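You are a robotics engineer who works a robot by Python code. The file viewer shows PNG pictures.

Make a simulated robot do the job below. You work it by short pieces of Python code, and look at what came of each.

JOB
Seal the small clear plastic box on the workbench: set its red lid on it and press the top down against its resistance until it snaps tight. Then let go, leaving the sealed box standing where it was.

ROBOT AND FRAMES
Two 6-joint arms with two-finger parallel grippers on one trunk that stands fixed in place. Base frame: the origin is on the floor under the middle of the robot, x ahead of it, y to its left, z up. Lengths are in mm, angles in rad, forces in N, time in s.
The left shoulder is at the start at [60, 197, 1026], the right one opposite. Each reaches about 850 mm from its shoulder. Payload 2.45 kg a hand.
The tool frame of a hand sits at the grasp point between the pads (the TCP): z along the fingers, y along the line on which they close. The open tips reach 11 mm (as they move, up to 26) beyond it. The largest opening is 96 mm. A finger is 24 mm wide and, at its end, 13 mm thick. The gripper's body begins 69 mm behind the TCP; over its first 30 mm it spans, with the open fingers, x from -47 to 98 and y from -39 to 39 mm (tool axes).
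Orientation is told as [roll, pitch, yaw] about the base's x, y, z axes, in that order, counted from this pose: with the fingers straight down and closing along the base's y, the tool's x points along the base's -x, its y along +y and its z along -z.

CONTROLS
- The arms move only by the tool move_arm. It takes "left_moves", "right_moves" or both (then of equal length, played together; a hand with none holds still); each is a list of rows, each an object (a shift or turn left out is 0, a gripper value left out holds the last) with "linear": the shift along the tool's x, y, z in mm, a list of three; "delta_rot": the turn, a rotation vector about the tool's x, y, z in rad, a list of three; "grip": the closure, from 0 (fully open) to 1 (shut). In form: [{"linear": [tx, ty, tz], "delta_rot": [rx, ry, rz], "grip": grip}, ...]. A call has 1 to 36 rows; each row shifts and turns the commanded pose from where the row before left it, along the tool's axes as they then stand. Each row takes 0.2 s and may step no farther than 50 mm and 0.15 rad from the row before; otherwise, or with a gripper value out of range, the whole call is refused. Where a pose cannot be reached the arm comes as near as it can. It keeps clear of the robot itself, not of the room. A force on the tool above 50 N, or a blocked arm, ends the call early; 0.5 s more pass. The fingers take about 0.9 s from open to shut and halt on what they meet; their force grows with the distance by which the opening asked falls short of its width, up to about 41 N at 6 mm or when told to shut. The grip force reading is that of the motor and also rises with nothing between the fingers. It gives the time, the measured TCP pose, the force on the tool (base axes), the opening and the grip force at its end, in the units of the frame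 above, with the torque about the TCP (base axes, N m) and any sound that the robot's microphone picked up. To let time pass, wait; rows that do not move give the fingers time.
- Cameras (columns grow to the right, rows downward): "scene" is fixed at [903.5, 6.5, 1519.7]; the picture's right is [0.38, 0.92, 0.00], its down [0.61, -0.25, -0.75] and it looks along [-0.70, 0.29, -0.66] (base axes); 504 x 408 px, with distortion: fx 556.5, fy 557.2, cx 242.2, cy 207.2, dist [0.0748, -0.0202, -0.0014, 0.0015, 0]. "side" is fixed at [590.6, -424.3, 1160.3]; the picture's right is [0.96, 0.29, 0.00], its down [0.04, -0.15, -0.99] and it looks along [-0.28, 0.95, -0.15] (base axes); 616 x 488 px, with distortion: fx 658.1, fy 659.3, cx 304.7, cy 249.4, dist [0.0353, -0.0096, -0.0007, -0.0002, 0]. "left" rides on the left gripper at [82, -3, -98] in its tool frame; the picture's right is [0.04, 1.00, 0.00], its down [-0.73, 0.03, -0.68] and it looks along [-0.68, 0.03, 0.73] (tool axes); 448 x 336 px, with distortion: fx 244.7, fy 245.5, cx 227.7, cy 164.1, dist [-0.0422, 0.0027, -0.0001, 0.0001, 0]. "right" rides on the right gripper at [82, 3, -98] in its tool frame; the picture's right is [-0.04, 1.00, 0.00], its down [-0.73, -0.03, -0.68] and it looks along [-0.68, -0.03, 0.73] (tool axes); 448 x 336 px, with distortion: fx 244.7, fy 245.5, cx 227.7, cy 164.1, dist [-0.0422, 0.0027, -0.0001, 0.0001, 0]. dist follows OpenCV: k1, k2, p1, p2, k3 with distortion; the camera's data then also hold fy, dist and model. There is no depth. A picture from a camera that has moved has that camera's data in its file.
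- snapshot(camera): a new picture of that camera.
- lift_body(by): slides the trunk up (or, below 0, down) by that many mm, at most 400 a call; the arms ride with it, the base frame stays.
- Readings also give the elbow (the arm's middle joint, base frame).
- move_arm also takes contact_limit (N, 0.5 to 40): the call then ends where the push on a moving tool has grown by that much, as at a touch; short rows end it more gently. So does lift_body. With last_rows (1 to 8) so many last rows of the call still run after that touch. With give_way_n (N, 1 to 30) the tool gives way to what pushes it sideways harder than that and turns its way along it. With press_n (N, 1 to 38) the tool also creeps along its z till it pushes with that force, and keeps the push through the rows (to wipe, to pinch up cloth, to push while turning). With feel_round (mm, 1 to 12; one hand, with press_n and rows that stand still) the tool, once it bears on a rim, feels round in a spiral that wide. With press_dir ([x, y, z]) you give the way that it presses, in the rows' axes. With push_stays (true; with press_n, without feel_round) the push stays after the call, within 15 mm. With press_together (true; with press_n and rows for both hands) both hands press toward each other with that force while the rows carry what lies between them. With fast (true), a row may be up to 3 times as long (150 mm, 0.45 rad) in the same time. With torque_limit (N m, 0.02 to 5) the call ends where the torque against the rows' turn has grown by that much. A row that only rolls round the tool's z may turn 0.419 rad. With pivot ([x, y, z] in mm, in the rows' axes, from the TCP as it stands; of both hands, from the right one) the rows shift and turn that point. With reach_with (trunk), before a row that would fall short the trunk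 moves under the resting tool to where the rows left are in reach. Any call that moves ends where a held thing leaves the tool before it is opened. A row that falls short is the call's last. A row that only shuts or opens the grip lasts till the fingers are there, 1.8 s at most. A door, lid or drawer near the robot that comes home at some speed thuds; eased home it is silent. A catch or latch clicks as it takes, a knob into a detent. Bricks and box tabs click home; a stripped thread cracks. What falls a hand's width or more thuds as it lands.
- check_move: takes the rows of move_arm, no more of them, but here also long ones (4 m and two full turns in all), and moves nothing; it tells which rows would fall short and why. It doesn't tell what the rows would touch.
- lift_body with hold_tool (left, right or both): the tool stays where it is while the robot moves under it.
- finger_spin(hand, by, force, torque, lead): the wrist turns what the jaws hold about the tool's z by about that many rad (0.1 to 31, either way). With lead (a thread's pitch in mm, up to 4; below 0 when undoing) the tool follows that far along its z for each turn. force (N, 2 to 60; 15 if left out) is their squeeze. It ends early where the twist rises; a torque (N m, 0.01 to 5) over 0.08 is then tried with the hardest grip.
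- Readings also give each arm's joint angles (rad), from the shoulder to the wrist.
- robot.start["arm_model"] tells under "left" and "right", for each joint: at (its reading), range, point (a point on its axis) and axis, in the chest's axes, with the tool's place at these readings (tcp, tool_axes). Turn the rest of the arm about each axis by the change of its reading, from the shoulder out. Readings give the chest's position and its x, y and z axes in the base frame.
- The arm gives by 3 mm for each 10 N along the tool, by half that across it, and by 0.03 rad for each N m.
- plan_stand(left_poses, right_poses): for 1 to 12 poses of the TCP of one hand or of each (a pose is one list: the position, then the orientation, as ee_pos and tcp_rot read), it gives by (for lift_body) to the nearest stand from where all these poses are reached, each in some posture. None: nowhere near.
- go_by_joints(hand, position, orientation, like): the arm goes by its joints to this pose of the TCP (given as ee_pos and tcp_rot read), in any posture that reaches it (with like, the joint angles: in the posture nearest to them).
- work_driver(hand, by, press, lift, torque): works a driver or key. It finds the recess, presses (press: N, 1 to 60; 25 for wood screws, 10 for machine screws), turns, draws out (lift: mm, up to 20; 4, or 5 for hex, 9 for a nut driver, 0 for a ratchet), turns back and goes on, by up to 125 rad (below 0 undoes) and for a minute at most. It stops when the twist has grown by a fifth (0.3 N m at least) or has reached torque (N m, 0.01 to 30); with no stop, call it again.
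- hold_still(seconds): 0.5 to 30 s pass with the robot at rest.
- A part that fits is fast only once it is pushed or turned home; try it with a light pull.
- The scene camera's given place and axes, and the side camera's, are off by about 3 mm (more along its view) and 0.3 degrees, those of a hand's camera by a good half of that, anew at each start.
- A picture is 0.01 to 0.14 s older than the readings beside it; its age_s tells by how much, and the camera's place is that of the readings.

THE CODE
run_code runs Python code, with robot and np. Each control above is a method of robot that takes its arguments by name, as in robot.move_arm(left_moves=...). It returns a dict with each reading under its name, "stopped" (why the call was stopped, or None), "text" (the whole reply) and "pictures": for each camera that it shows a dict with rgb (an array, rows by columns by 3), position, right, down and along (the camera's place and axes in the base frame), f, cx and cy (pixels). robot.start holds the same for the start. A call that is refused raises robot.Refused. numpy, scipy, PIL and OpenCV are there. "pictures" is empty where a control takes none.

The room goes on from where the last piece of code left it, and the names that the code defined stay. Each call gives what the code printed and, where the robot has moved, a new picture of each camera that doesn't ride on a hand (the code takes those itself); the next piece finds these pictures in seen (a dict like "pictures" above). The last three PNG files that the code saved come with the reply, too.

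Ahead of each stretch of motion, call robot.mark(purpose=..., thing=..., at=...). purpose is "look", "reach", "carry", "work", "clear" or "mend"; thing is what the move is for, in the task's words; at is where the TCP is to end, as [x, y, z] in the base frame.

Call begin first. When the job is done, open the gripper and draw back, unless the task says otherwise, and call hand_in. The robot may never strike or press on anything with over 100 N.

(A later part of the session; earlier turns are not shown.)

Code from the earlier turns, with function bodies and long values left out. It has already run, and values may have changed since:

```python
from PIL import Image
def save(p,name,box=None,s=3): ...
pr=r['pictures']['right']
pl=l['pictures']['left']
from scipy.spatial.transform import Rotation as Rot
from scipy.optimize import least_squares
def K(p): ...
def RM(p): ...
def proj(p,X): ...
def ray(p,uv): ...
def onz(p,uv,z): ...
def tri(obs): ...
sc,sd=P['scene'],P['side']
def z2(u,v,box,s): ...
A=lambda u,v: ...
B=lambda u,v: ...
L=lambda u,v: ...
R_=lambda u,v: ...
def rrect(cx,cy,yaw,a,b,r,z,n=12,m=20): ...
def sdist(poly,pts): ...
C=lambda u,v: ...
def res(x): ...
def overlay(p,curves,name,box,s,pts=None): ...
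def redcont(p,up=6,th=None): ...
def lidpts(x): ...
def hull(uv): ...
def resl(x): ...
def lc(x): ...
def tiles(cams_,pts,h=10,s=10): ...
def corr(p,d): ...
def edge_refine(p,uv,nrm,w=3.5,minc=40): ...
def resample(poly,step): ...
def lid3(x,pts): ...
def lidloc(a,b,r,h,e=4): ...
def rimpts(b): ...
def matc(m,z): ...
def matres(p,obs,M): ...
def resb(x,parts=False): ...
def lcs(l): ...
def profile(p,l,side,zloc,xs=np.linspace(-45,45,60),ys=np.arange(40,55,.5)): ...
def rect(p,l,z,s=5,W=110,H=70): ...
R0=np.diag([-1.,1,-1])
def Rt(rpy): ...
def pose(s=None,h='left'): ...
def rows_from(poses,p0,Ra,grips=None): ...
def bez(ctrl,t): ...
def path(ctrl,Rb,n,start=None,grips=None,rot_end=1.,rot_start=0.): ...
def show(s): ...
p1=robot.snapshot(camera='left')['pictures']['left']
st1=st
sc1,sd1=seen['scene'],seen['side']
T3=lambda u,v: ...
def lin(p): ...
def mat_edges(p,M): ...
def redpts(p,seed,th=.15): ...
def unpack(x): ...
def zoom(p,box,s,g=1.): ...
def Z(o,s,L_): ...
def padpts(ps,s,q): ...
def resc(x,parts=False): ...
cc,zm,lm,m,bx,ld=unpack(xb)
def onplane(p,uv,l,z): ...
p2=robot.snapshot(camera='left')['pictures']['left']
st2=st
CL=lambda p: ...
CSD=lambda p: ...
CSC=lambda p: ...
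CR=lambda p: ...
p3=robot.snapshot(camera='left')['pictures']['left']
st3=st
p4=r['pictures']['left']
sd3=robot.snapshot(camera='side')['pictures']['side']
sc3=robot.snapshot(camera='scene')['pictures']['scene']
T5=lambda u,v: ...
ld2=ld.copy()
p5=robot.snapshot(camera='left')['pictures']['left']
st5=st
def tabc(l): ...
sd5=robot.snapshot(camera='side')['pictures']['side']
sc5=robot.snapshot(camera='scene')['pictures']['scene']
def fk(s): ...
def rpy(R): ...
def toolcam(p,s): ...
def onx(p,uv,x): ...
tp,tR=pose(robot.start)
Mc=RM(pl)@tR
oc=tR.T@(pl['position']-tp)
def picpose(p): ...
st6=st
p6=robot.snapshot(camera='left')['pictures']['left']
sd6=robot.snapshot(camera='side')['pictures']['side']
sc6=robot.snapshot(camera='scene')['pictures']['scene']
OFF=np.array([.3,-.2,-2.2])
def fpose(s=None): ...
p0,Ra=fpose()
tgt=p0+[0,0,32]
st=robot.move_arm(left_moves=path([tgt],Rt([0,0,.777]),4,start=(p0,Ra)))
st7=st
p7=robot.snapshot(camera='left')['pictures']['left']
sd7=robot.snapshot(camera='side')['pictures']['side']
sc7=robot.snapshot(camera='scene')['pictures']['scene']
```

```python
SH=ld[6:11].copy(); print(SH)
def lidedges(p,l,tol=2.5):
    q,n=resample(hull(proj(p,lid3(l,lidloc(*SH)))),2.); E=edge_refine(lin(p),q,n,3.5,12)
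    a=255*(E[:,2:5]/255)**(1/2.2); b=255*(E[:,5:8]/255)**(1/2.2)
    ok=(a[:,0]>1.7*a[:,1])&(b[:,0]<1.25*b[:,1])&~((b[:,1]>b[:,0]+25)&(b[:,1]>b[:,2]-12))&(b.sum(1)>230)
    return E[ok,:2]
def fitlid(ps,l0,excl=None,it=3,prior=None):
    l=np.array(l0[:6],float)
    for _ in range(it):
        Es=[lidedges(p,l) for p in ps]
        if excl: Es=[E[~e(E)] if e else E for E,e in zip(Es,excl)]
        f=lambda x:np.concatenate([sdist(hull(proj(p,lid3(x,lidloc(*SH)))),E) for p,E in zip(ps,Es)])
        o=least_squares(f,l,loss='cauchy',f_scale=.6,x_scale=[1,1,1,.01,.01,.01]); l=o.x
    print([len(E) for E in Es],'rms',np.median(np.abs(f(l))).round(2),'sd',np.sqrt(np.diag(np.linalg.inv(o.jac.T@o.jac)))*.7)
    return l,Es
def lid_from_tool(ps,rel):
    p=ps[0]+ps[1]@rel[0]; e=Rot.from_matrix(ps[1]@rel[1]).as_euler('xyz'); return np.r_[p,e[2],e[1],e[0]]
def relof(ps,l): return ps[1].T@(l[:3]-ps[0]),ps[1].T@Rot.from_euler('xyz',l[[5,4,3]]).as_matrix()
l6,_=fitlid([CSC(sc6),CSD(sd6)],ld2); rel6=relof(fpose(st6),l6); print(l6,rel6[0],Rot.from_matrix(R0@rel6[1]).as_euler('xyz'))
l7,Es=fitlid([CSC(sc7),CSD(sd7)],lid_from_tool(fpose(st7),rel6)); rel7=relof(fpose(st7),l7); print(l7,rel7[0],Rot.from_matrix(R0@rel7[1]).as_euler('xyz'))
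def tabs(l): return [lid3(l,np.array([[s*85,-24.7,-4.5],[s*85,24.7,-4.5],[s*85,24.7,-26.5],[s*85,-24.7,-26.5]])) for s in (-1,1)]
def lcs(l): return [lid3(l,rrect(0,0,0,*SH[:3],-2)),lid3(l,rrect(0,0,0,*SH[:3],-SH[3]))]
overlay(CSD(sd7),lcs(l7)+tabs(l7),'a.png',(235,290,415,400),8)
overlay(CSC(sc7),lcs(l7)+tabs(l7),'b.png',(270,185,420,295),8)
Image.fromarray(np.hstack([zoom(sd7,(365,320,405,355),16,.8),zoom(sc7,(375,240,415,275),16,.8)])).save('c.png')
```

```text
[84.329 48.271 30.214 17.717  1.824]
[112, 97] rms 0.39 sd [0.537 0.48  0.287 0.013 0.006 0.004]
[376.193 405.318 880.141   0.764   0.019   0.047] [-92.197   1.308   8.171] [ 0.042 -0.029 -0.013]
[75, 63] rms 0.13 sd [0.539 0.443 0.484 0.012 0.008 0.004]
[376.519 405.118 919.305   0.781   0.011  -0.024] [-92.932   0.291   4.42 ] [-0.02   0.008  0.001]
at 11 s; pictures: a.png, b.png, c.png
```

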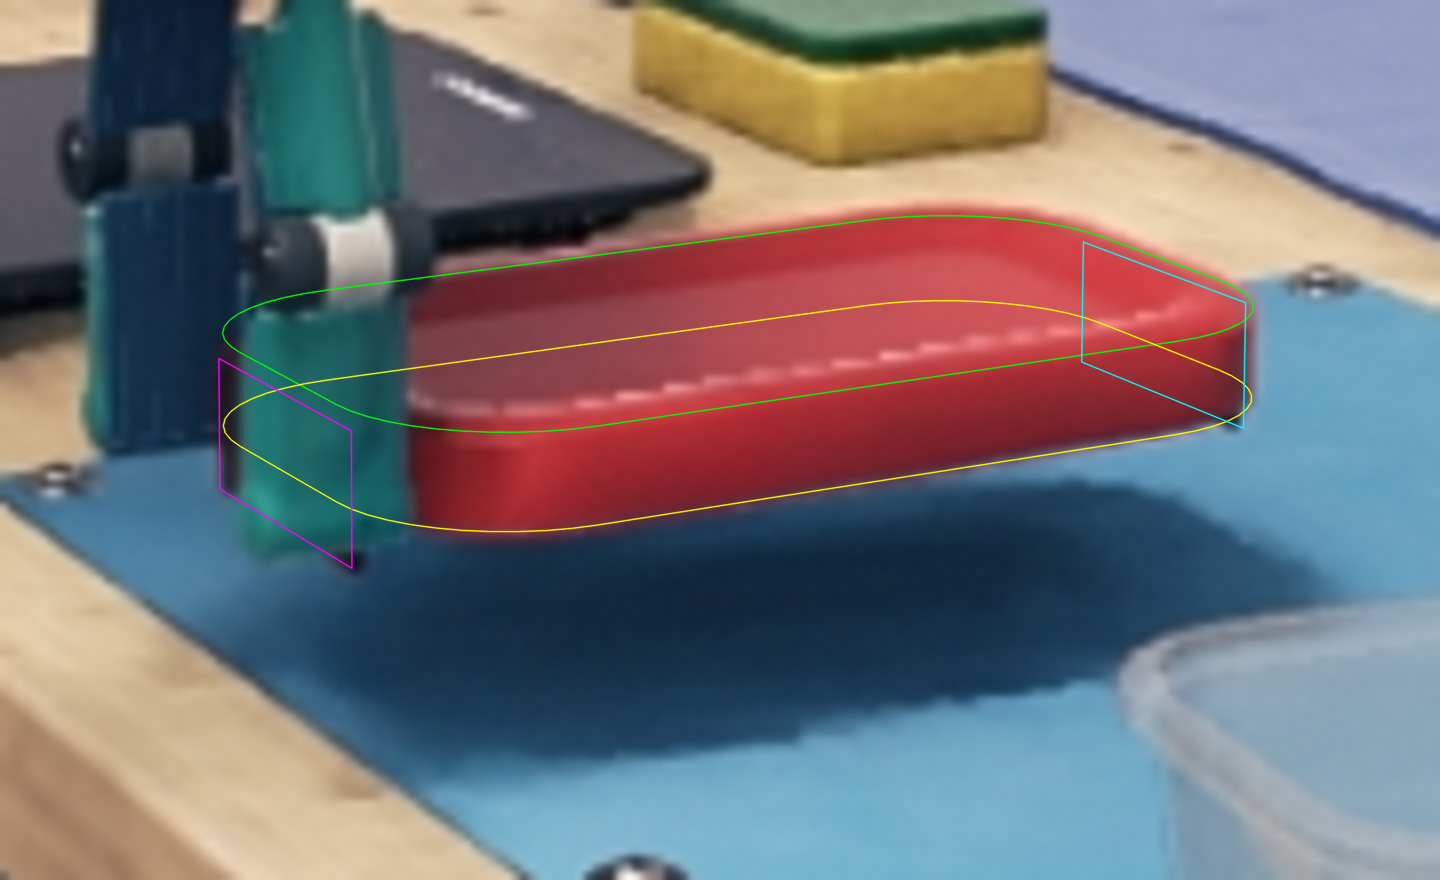

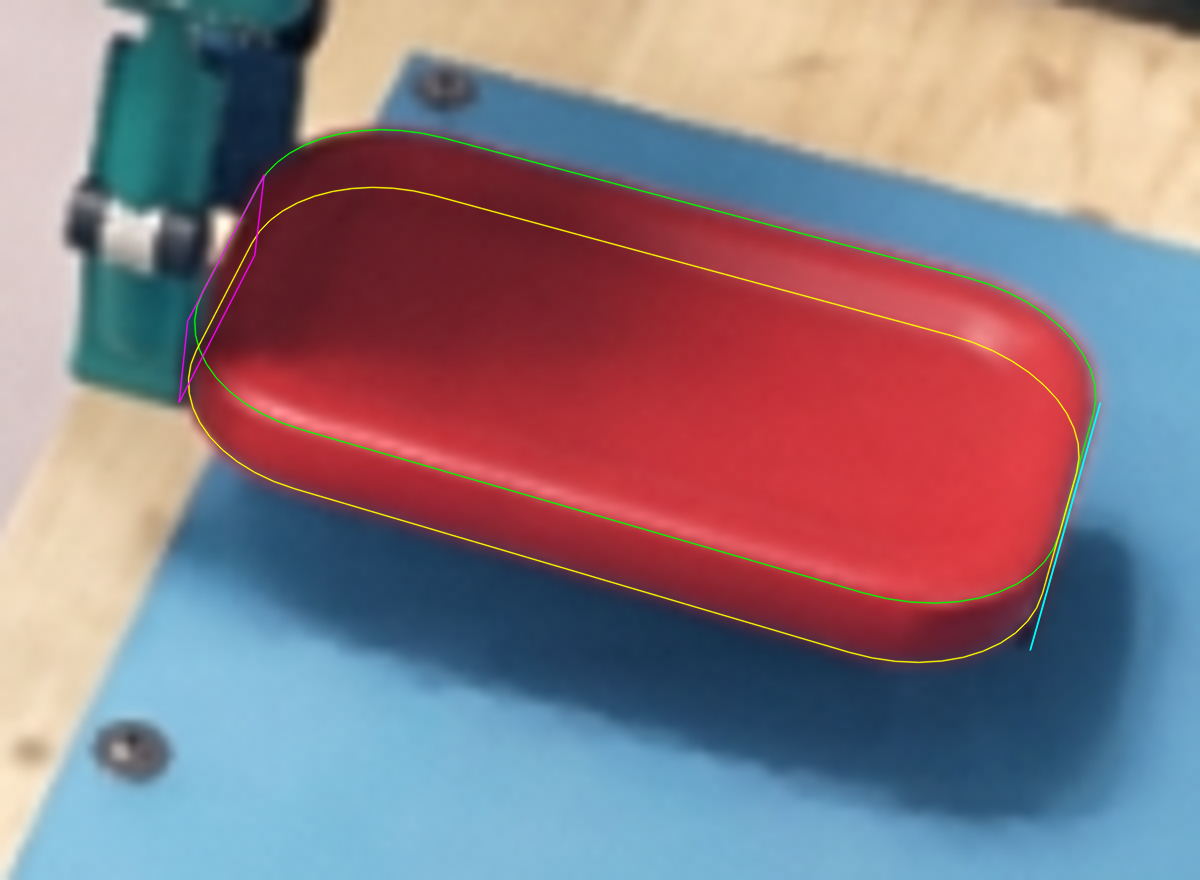

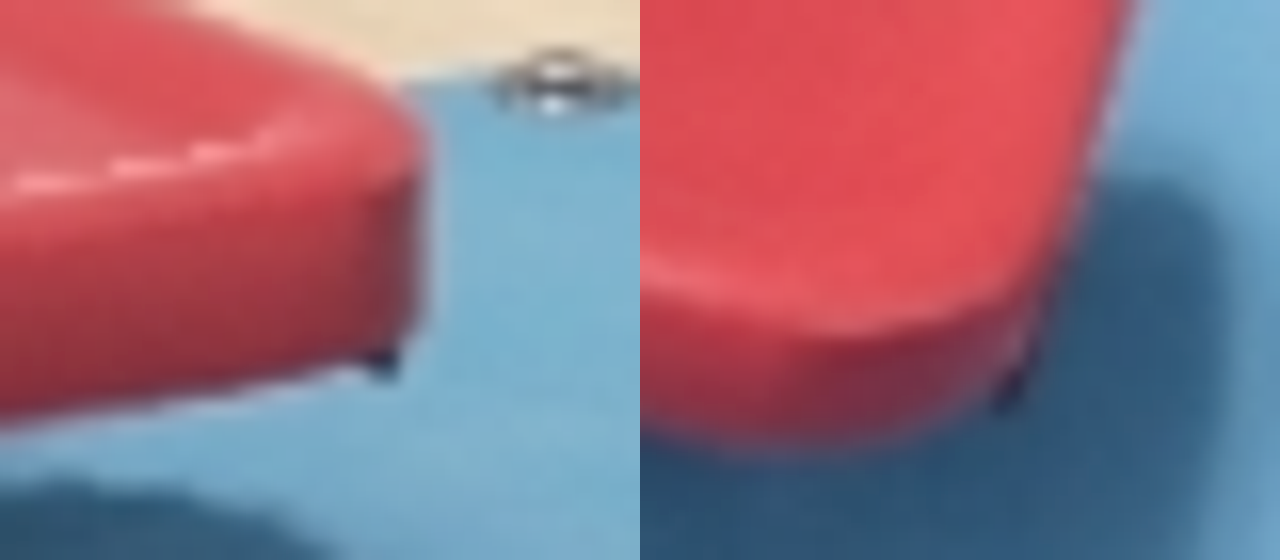

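```python
def avg(ps):
    q=dict(ps[0]); q['rgb']=np.mean([p['rgb'].astype(float) for p in ps],0).round().astype(np.uint8); return q
sca=avg([sc,sc1,sc3,sc5,sc6,sc7]); sda=avg([sd,sd1,sd3,sd5,sd6,sd7])
def enh(p,lo=70,hi=220):
    q=dict(p); q['rgb']=np.clip((p['rgb'].astype(float)-lo)/(hi-lo)*255,0,255).astype(np.uint8); return q
bc=lambda b:[rrect(*b[:6],b[6]-.5),rrect(*b[:6],b[6]-3.5)]
a=overlay(enh(CSD(sda)),bc(bx),None,(368,350,544,410),9); b=overlay(enh(CSD(sd7)),[],None,(368,350,544,410),9); Image.fromarray(np.vstack([a,b])).save('a.png')
overlay(enh(CSC(sca),100,240),bc(bx),'b.png',(250,295,396,405),10)
overlay(enh(CR(pr),100,240),bc(bx),'c.png',(345,55,448,172),9);
```

```text
at 11 s; pictures: a.png, b.png, c.png
```

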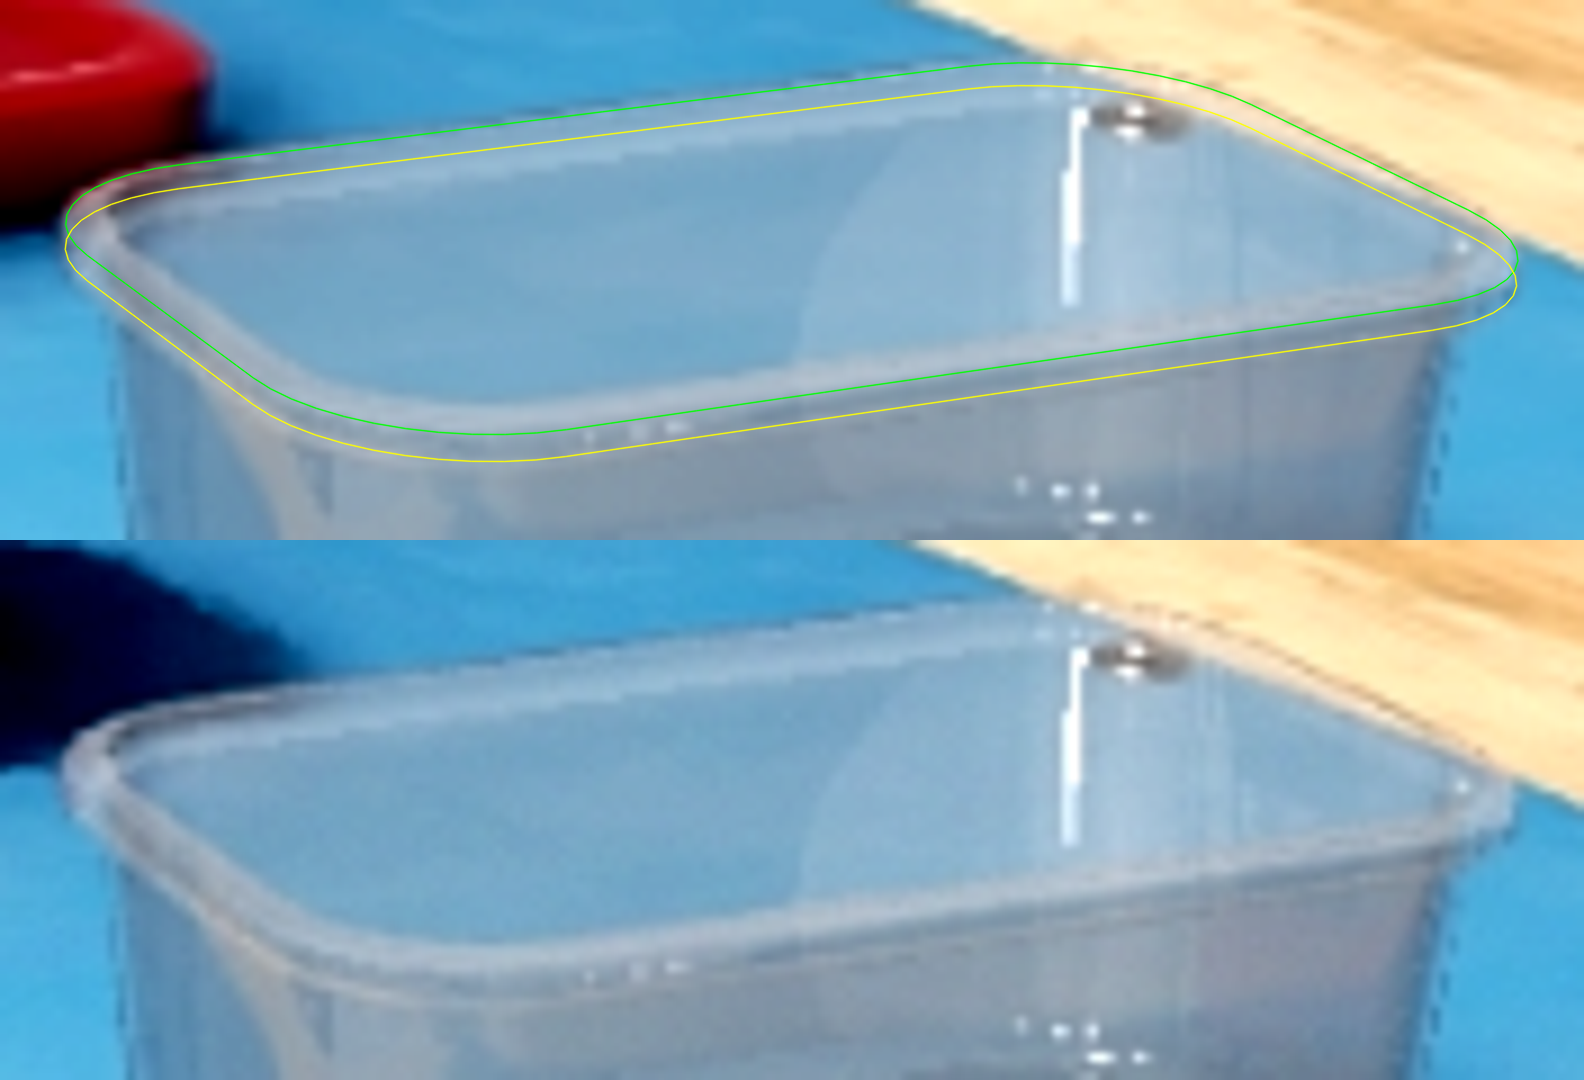

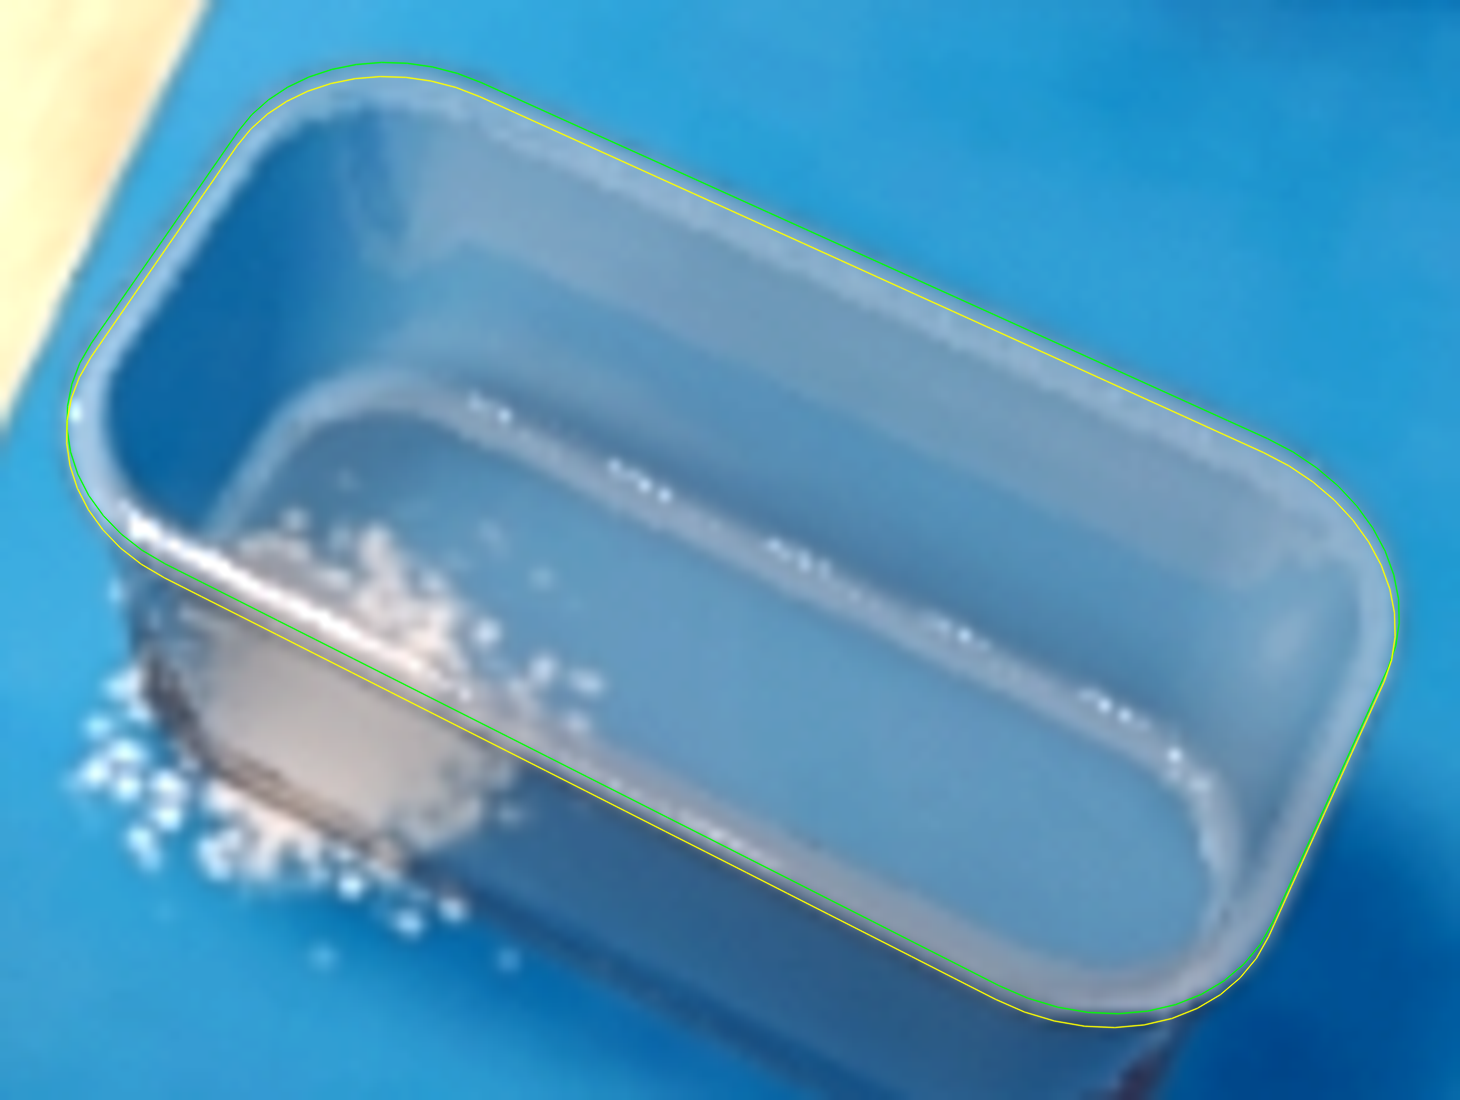

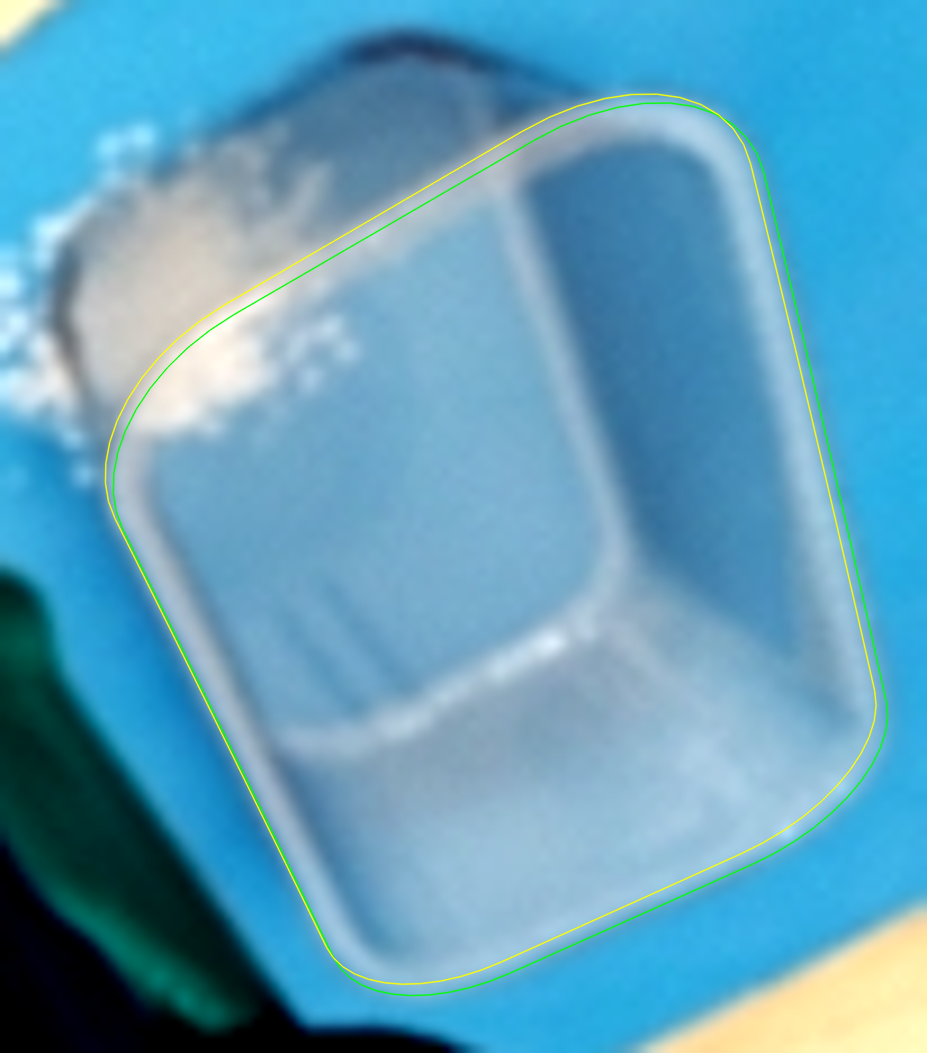

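```python
relp=np.array([-92.9,.3,4.2]); Rb=Rt([0,-.007,.638])
tgt=np.array([bx[0],bx[1],bx[6]+37])-Rb@relp; p0,Ra=fpose()
ctrl=[p0+[20,-16,75],tgt+[-25,20,22],tgt]
print(tgt,[bez([p0]+ctrl,t).round() for t in (.2,.4,.6,.8)])
rows=path(ctrl,Rb,13,start=(p0,Rt([0,0,.777])))
print(robot.check_move(left_moves=rows)['text'])
robot.mark(purpose='carry',thing='red lid',at=[float(v) for v in tgt])
st=robot.move_arm(left_moves=rows); show(st); st8=st; print(fpose()[0])
def snapall(): return [robot.snapshot(camera=c)['pictures'][c] for c in ('left','right','scene','side')]
p8,pr8,sc8,sd8=snapall()
l8,Es=fitlid([CSC(sc8),CSD(sd8)],lid_from_tool(fpose(),rel7)); print(l8,relof(fpose(),l8)[0])
overlay(CSD(sd8),lcs(l8)+tabs(l8)+bc(bx)[:1],'a.png',(350,300,560,430),7)
overlay(CSC(sc8),lcs(l8)+tabs(l8)+bc(bx)[:1],'b.png',(230,265,410,408),8)
Image.fromarray(np.hstack([zoom(p8,(110,50,340,270),4,.8),zoom(pr8,(302,40,448,186),6,.8)[:880].repeat(1,0) if False else np.pad(zoom(pr8,(302,40,448,186),6,.8),((0,4),(0,0),(0,0)))])).save('c.png')
```

```text
[477.867 202.179 963.045] [array([333., 321., 959.]), array([371., 290., 976.]), array([414., 255., 980.]), array([453., 223., 975.])]
every row is in reach
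time: 14.3
left_ee_pos: [478.2, 200.9, 962.5]
left_tcp_rot: [0.0, 0.002, 0.64]
left_contact_force: [0.1, 0.1, -0.2]
left_torque: [0.0, 0.07, 0.02]
left_gripper_width: 50.2
left_grasp_force: 40.9
left_joint angles: [-0.122, 0.422, 0.0, 1.772, -0.407, 1.031, 0.99]
left_elbow: [230.2, 276.5, 1306.6]
left joints allow a turn about the tool's z of: [4.014, -1.92]
[479.159 200.746 963.802]
[173, 125] rms 0.3 sd [0.17  0.197 0.138 0.005 0.003 0.002]
[552.317 255.889 958.944   0.636   0.004  -0.017] [-91.619   0.459   4.711]
at 14 s; pictures: scene, side, a.png, b.png, c.png
```

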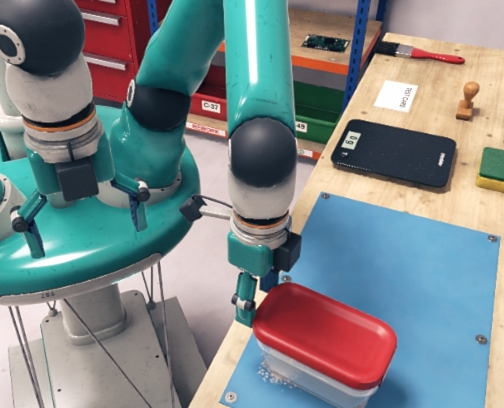

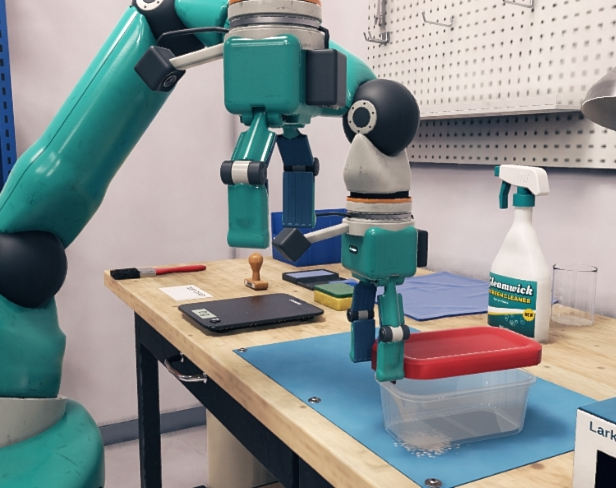

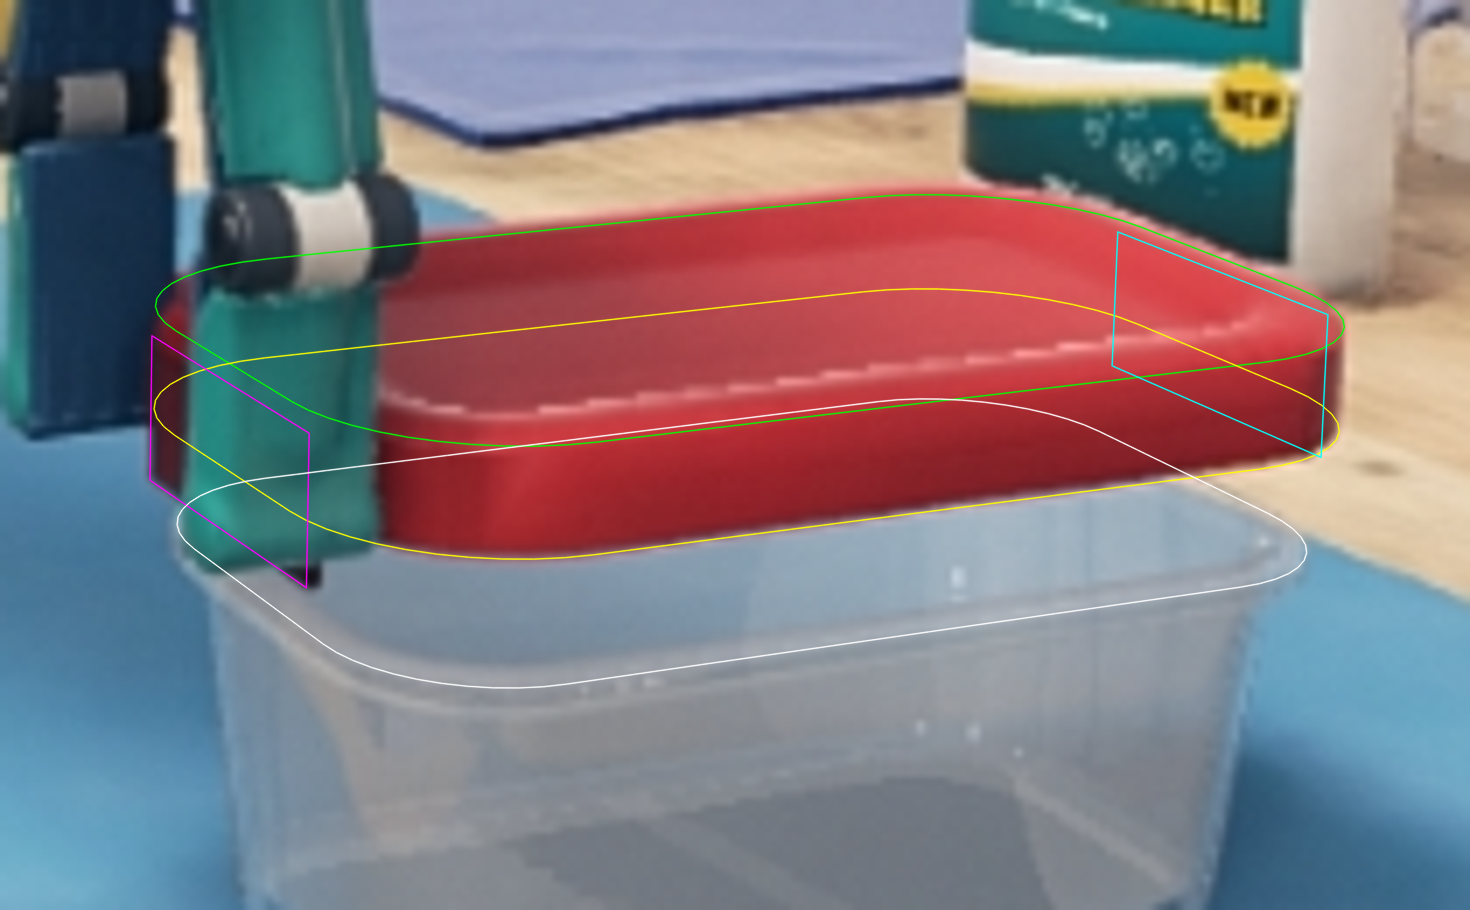

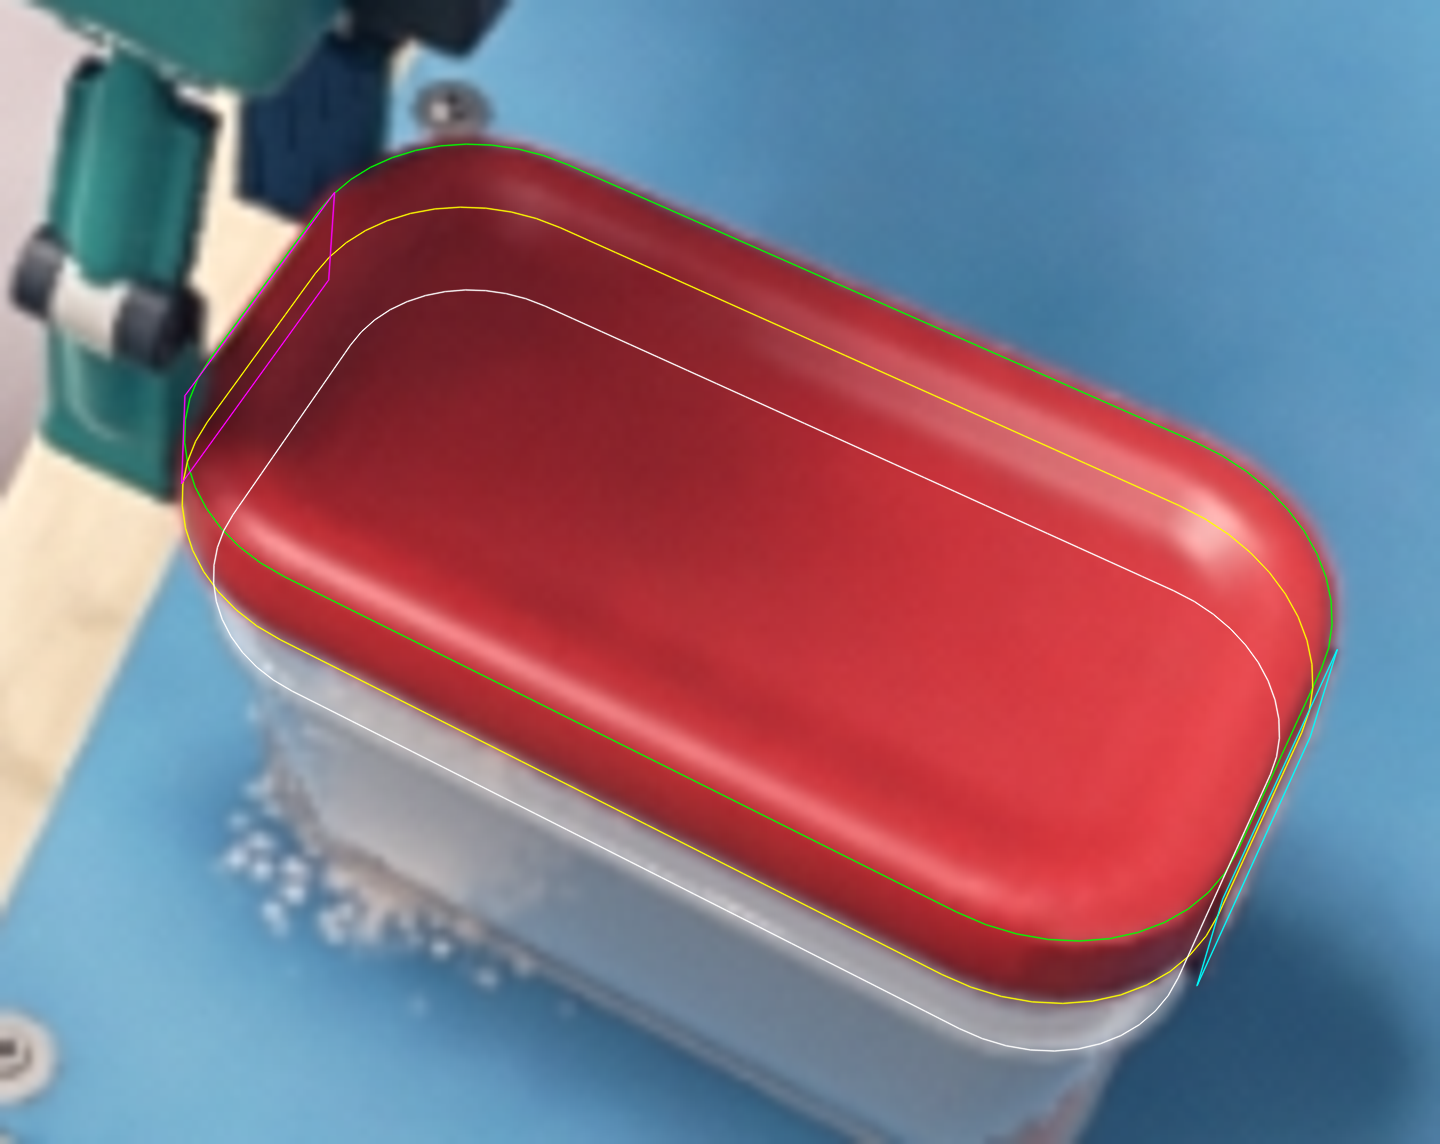

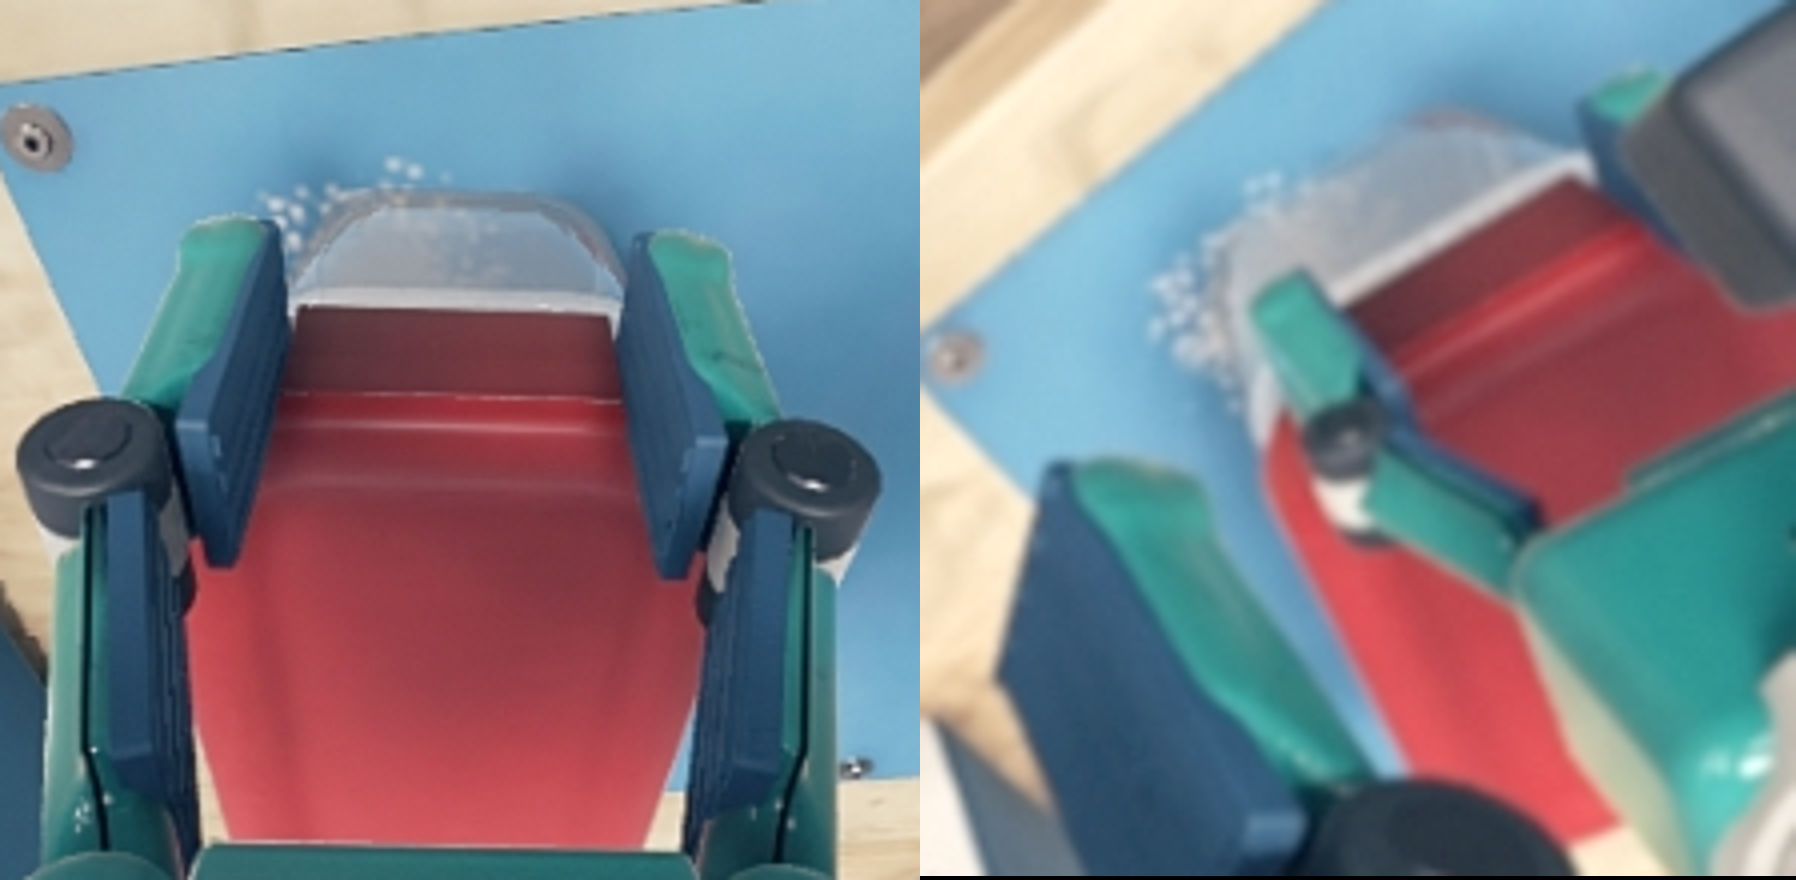

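```python
ps=[CSC(sc8),CSD(sd8),CR(pr)]
ps[2]=dict(ps[2]); ps[2]['rgb']=pr8['rgb']
Es=[lidedges(p,l8) for p in ps]; print([len(E) for E in Es])
for name,fixroll,use in [('free',0,2),('roll0',1,2),('free3',0,3),('roll0 3',1,3)]:
    def f(x): return np.r_[np.concatenate([sdist(hull(proj(p,lid3(x,lidloc(*x[6:])))),E) for p,E in list(zip(ps,Es))[:use]]),x[5]*1000*fixroll,(x[10]-3)/2]
    o=least_squares(f,np.r_[l8[:5],0,SH],loss='soft_l1',f_scale=.5,x_scale='jac'); print(name,o.x,o.cost.round(1))
def base(b,da,z): return rrect(b[0],b[1],b[2],b[3]-da,b[4]-da,b[5]-da*.7,z)
a=overlay(enh(CL(p8),20,220),[bc(bx)[1],base(bx,9,864),tabs(l8)[0],lcs(l8)[0]],'a.png',(150,80,300,265),7)
overlay(ps[2],lcs(l8)+tabs(l8)[:1]+bc(bx)[1:],'b.png',(340,50,448,185),8);
```

```text
[173, 125, 39]
free [551.517 256.149 958.508   0.631  -0.001  -0.021  84.558  49.584  30.198  17.02    3.357] 10.2
roll0 [551.879 255.702 957.406   0.629  -0.003  -0.     84.64   49.34   30.253  14.9     1.786] 11.4
free3 [551.241 256.487 958.926   0.632   0.001  -0.027  84.579  49.439  29.802  18.007   4.105] 15.2
roll0 3 [551.817 255.8   957.42    0.631  -0.002  -0.     84.658  49.02   29.957  15.164   1.491] 17.3
at 14 s; pictures: a.png, b.png
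```

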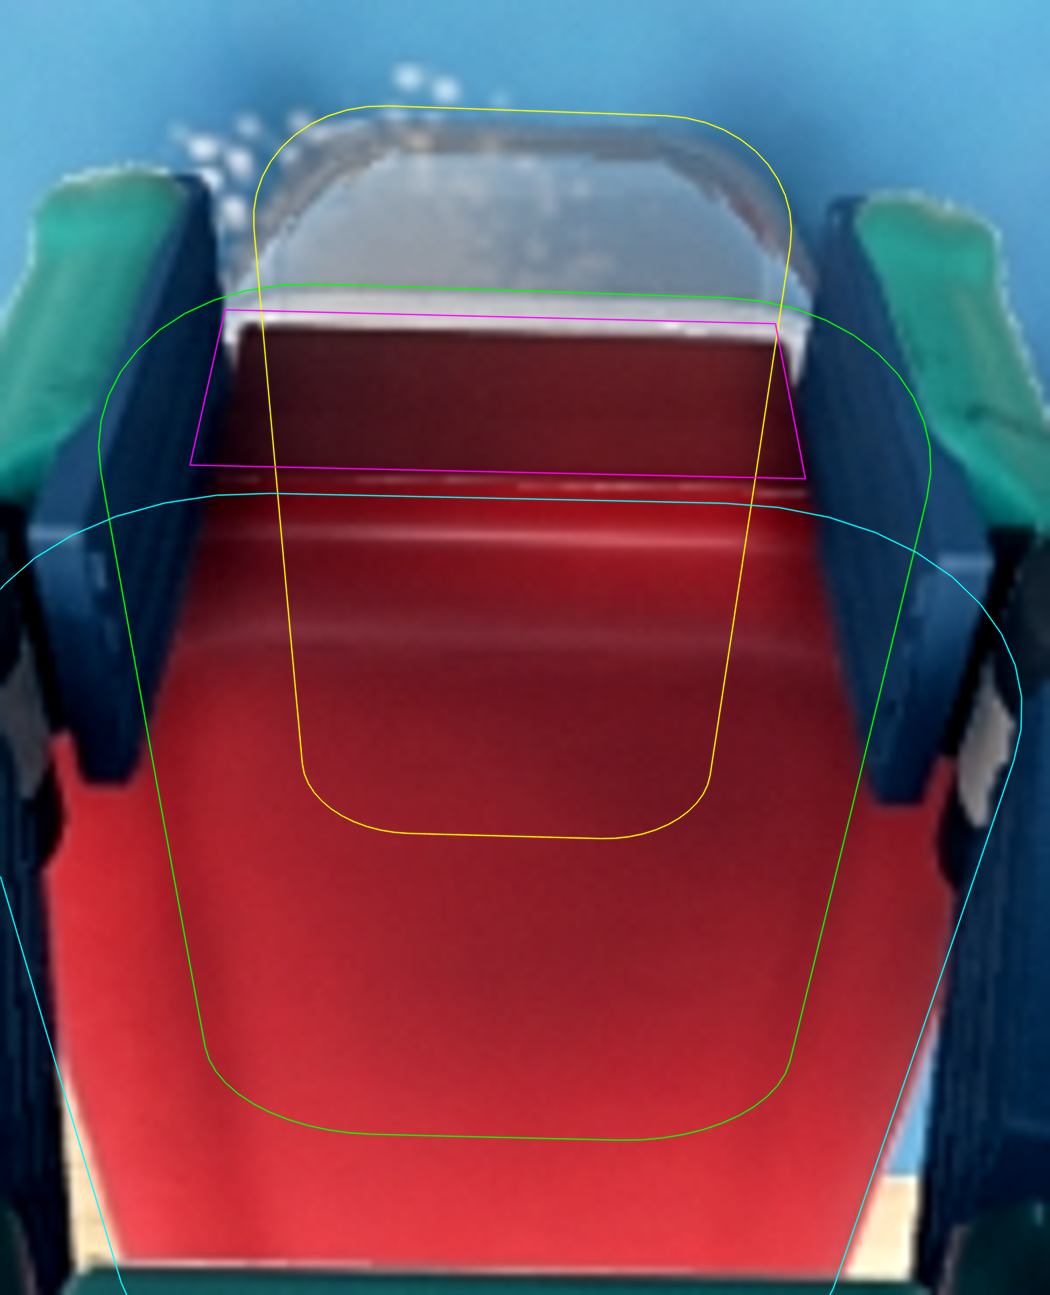

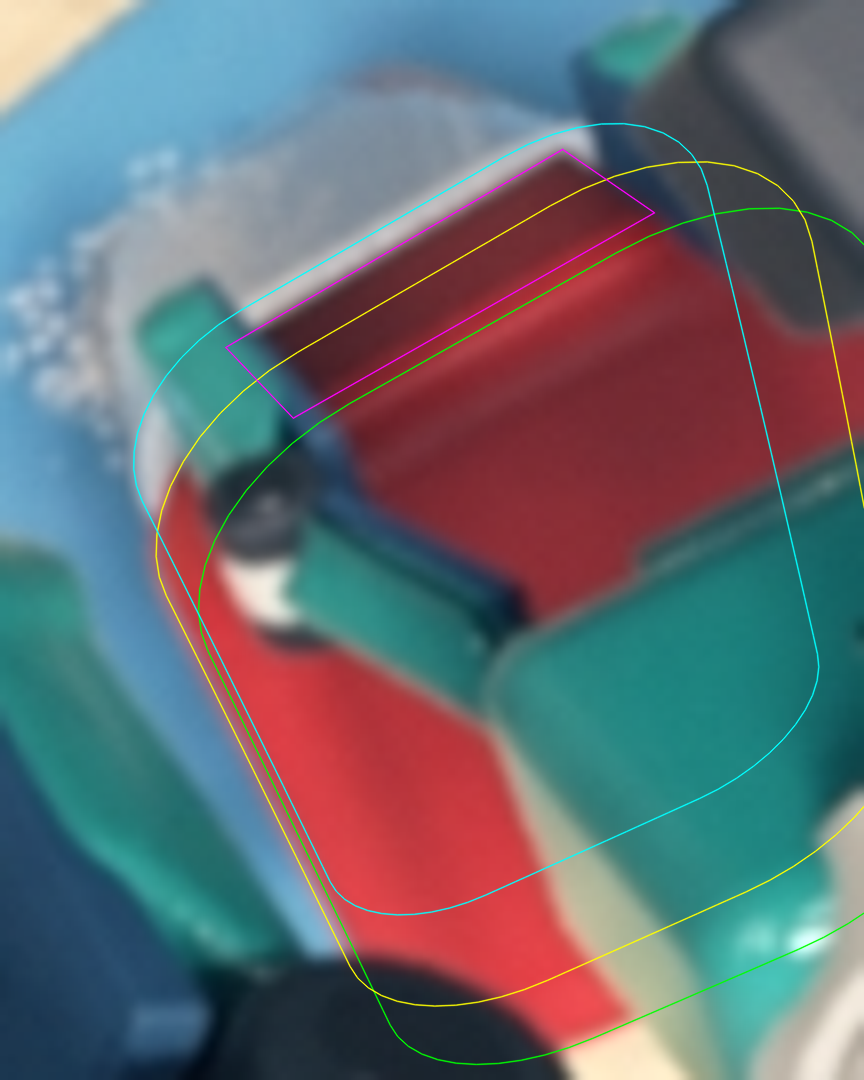

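```python
p0,Ra=fpose(); Rb=Rt(rpy(Ra)+[.003,-.002,.002])
d=np.array([.35,1.45,0])
way=[p0+d*k+[0,0,-z] for k,z in [(.4,2.5),(.8,5.5),(1,8),(1,10),(1,12),(1,14),(1,16),(1,17.5)]]
robot.mark(purpose='carry',thing='red lid',at=[float(v) for v in way[-1]])
st=robot.move_arm(left_moves=rows_from([(w,Rb) for w in way],p0,Ra),contact_limit=2.5); show(st); st9=st; print(fpose()[0])
def look(l0=None):
    global pL,pR,pC,pS,lnow
    pL,pR,pC,pS=snapall()
    lnow,_=fitlid([CSC(pC),CSD(pS)],lid_from_tool(fpose(),rel8) if l0 is None else l0); print('lid',lnow,'rel',relof(fpose(),lnow)[0],'box',bx[[0,1,6,2]])
    Image.fromarray(np.vstack([zoom(pS,(350,325,560,460),7,.85),overlay(CSD(pS),lcs(lnow)+tabs(lnow)+bc(bx)[1:],None,(350,335,560,420),7)])).save('a.png')
    Image.fromarray(zoom(pC,(230,275,410,408),7,.85)).save('b.png')
    Image.fromarray(np.hstack([zoom(pL,(110,50,340,269),4,.8),zoom(pR,(302,40,448,186),6,.8)])).save('c.png')
rel8=relof(fpose(st8),l8); look()
```

```text
time: 15.8
left_ee_pos: [480.2, 203.4, 955.1]
left_tcp_rot: [0.007, -0.005, 0.641]
left_contact_force: [0.4, -0.2, 1.4]
left_torque: [0.02, 0.04, -0.04]
left_gripper_width: 50.2
left_grasp_force: 41.2
left_joint angles: [-0.113, 0.435, 0.0, 1.784, -0.424, 1.005, 0.998]
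left_elbow: [231.5, 277.4, 1302.3]
left joints allow a turn about the tool's z of: [4.014, -1.92]
stopped in row 5 (left hand): the force on the tool changed by as much as was asked; the commanded pose now lies on the row's line, as far along as the tool got
[480.418 202.925 954.613]
[168, 149] rms 0.15 sd [0.166 0.166 0.118 0.004 0.002 0.002]
lid [553.161 258.391 950.31    0.636  -0.006  -0.014] rel [-91.448   0.943   4.804] box [552.336 257.766 922.496   0.639]
at 16 s; pictures: scene, side, a.png, b.png, c.png
```

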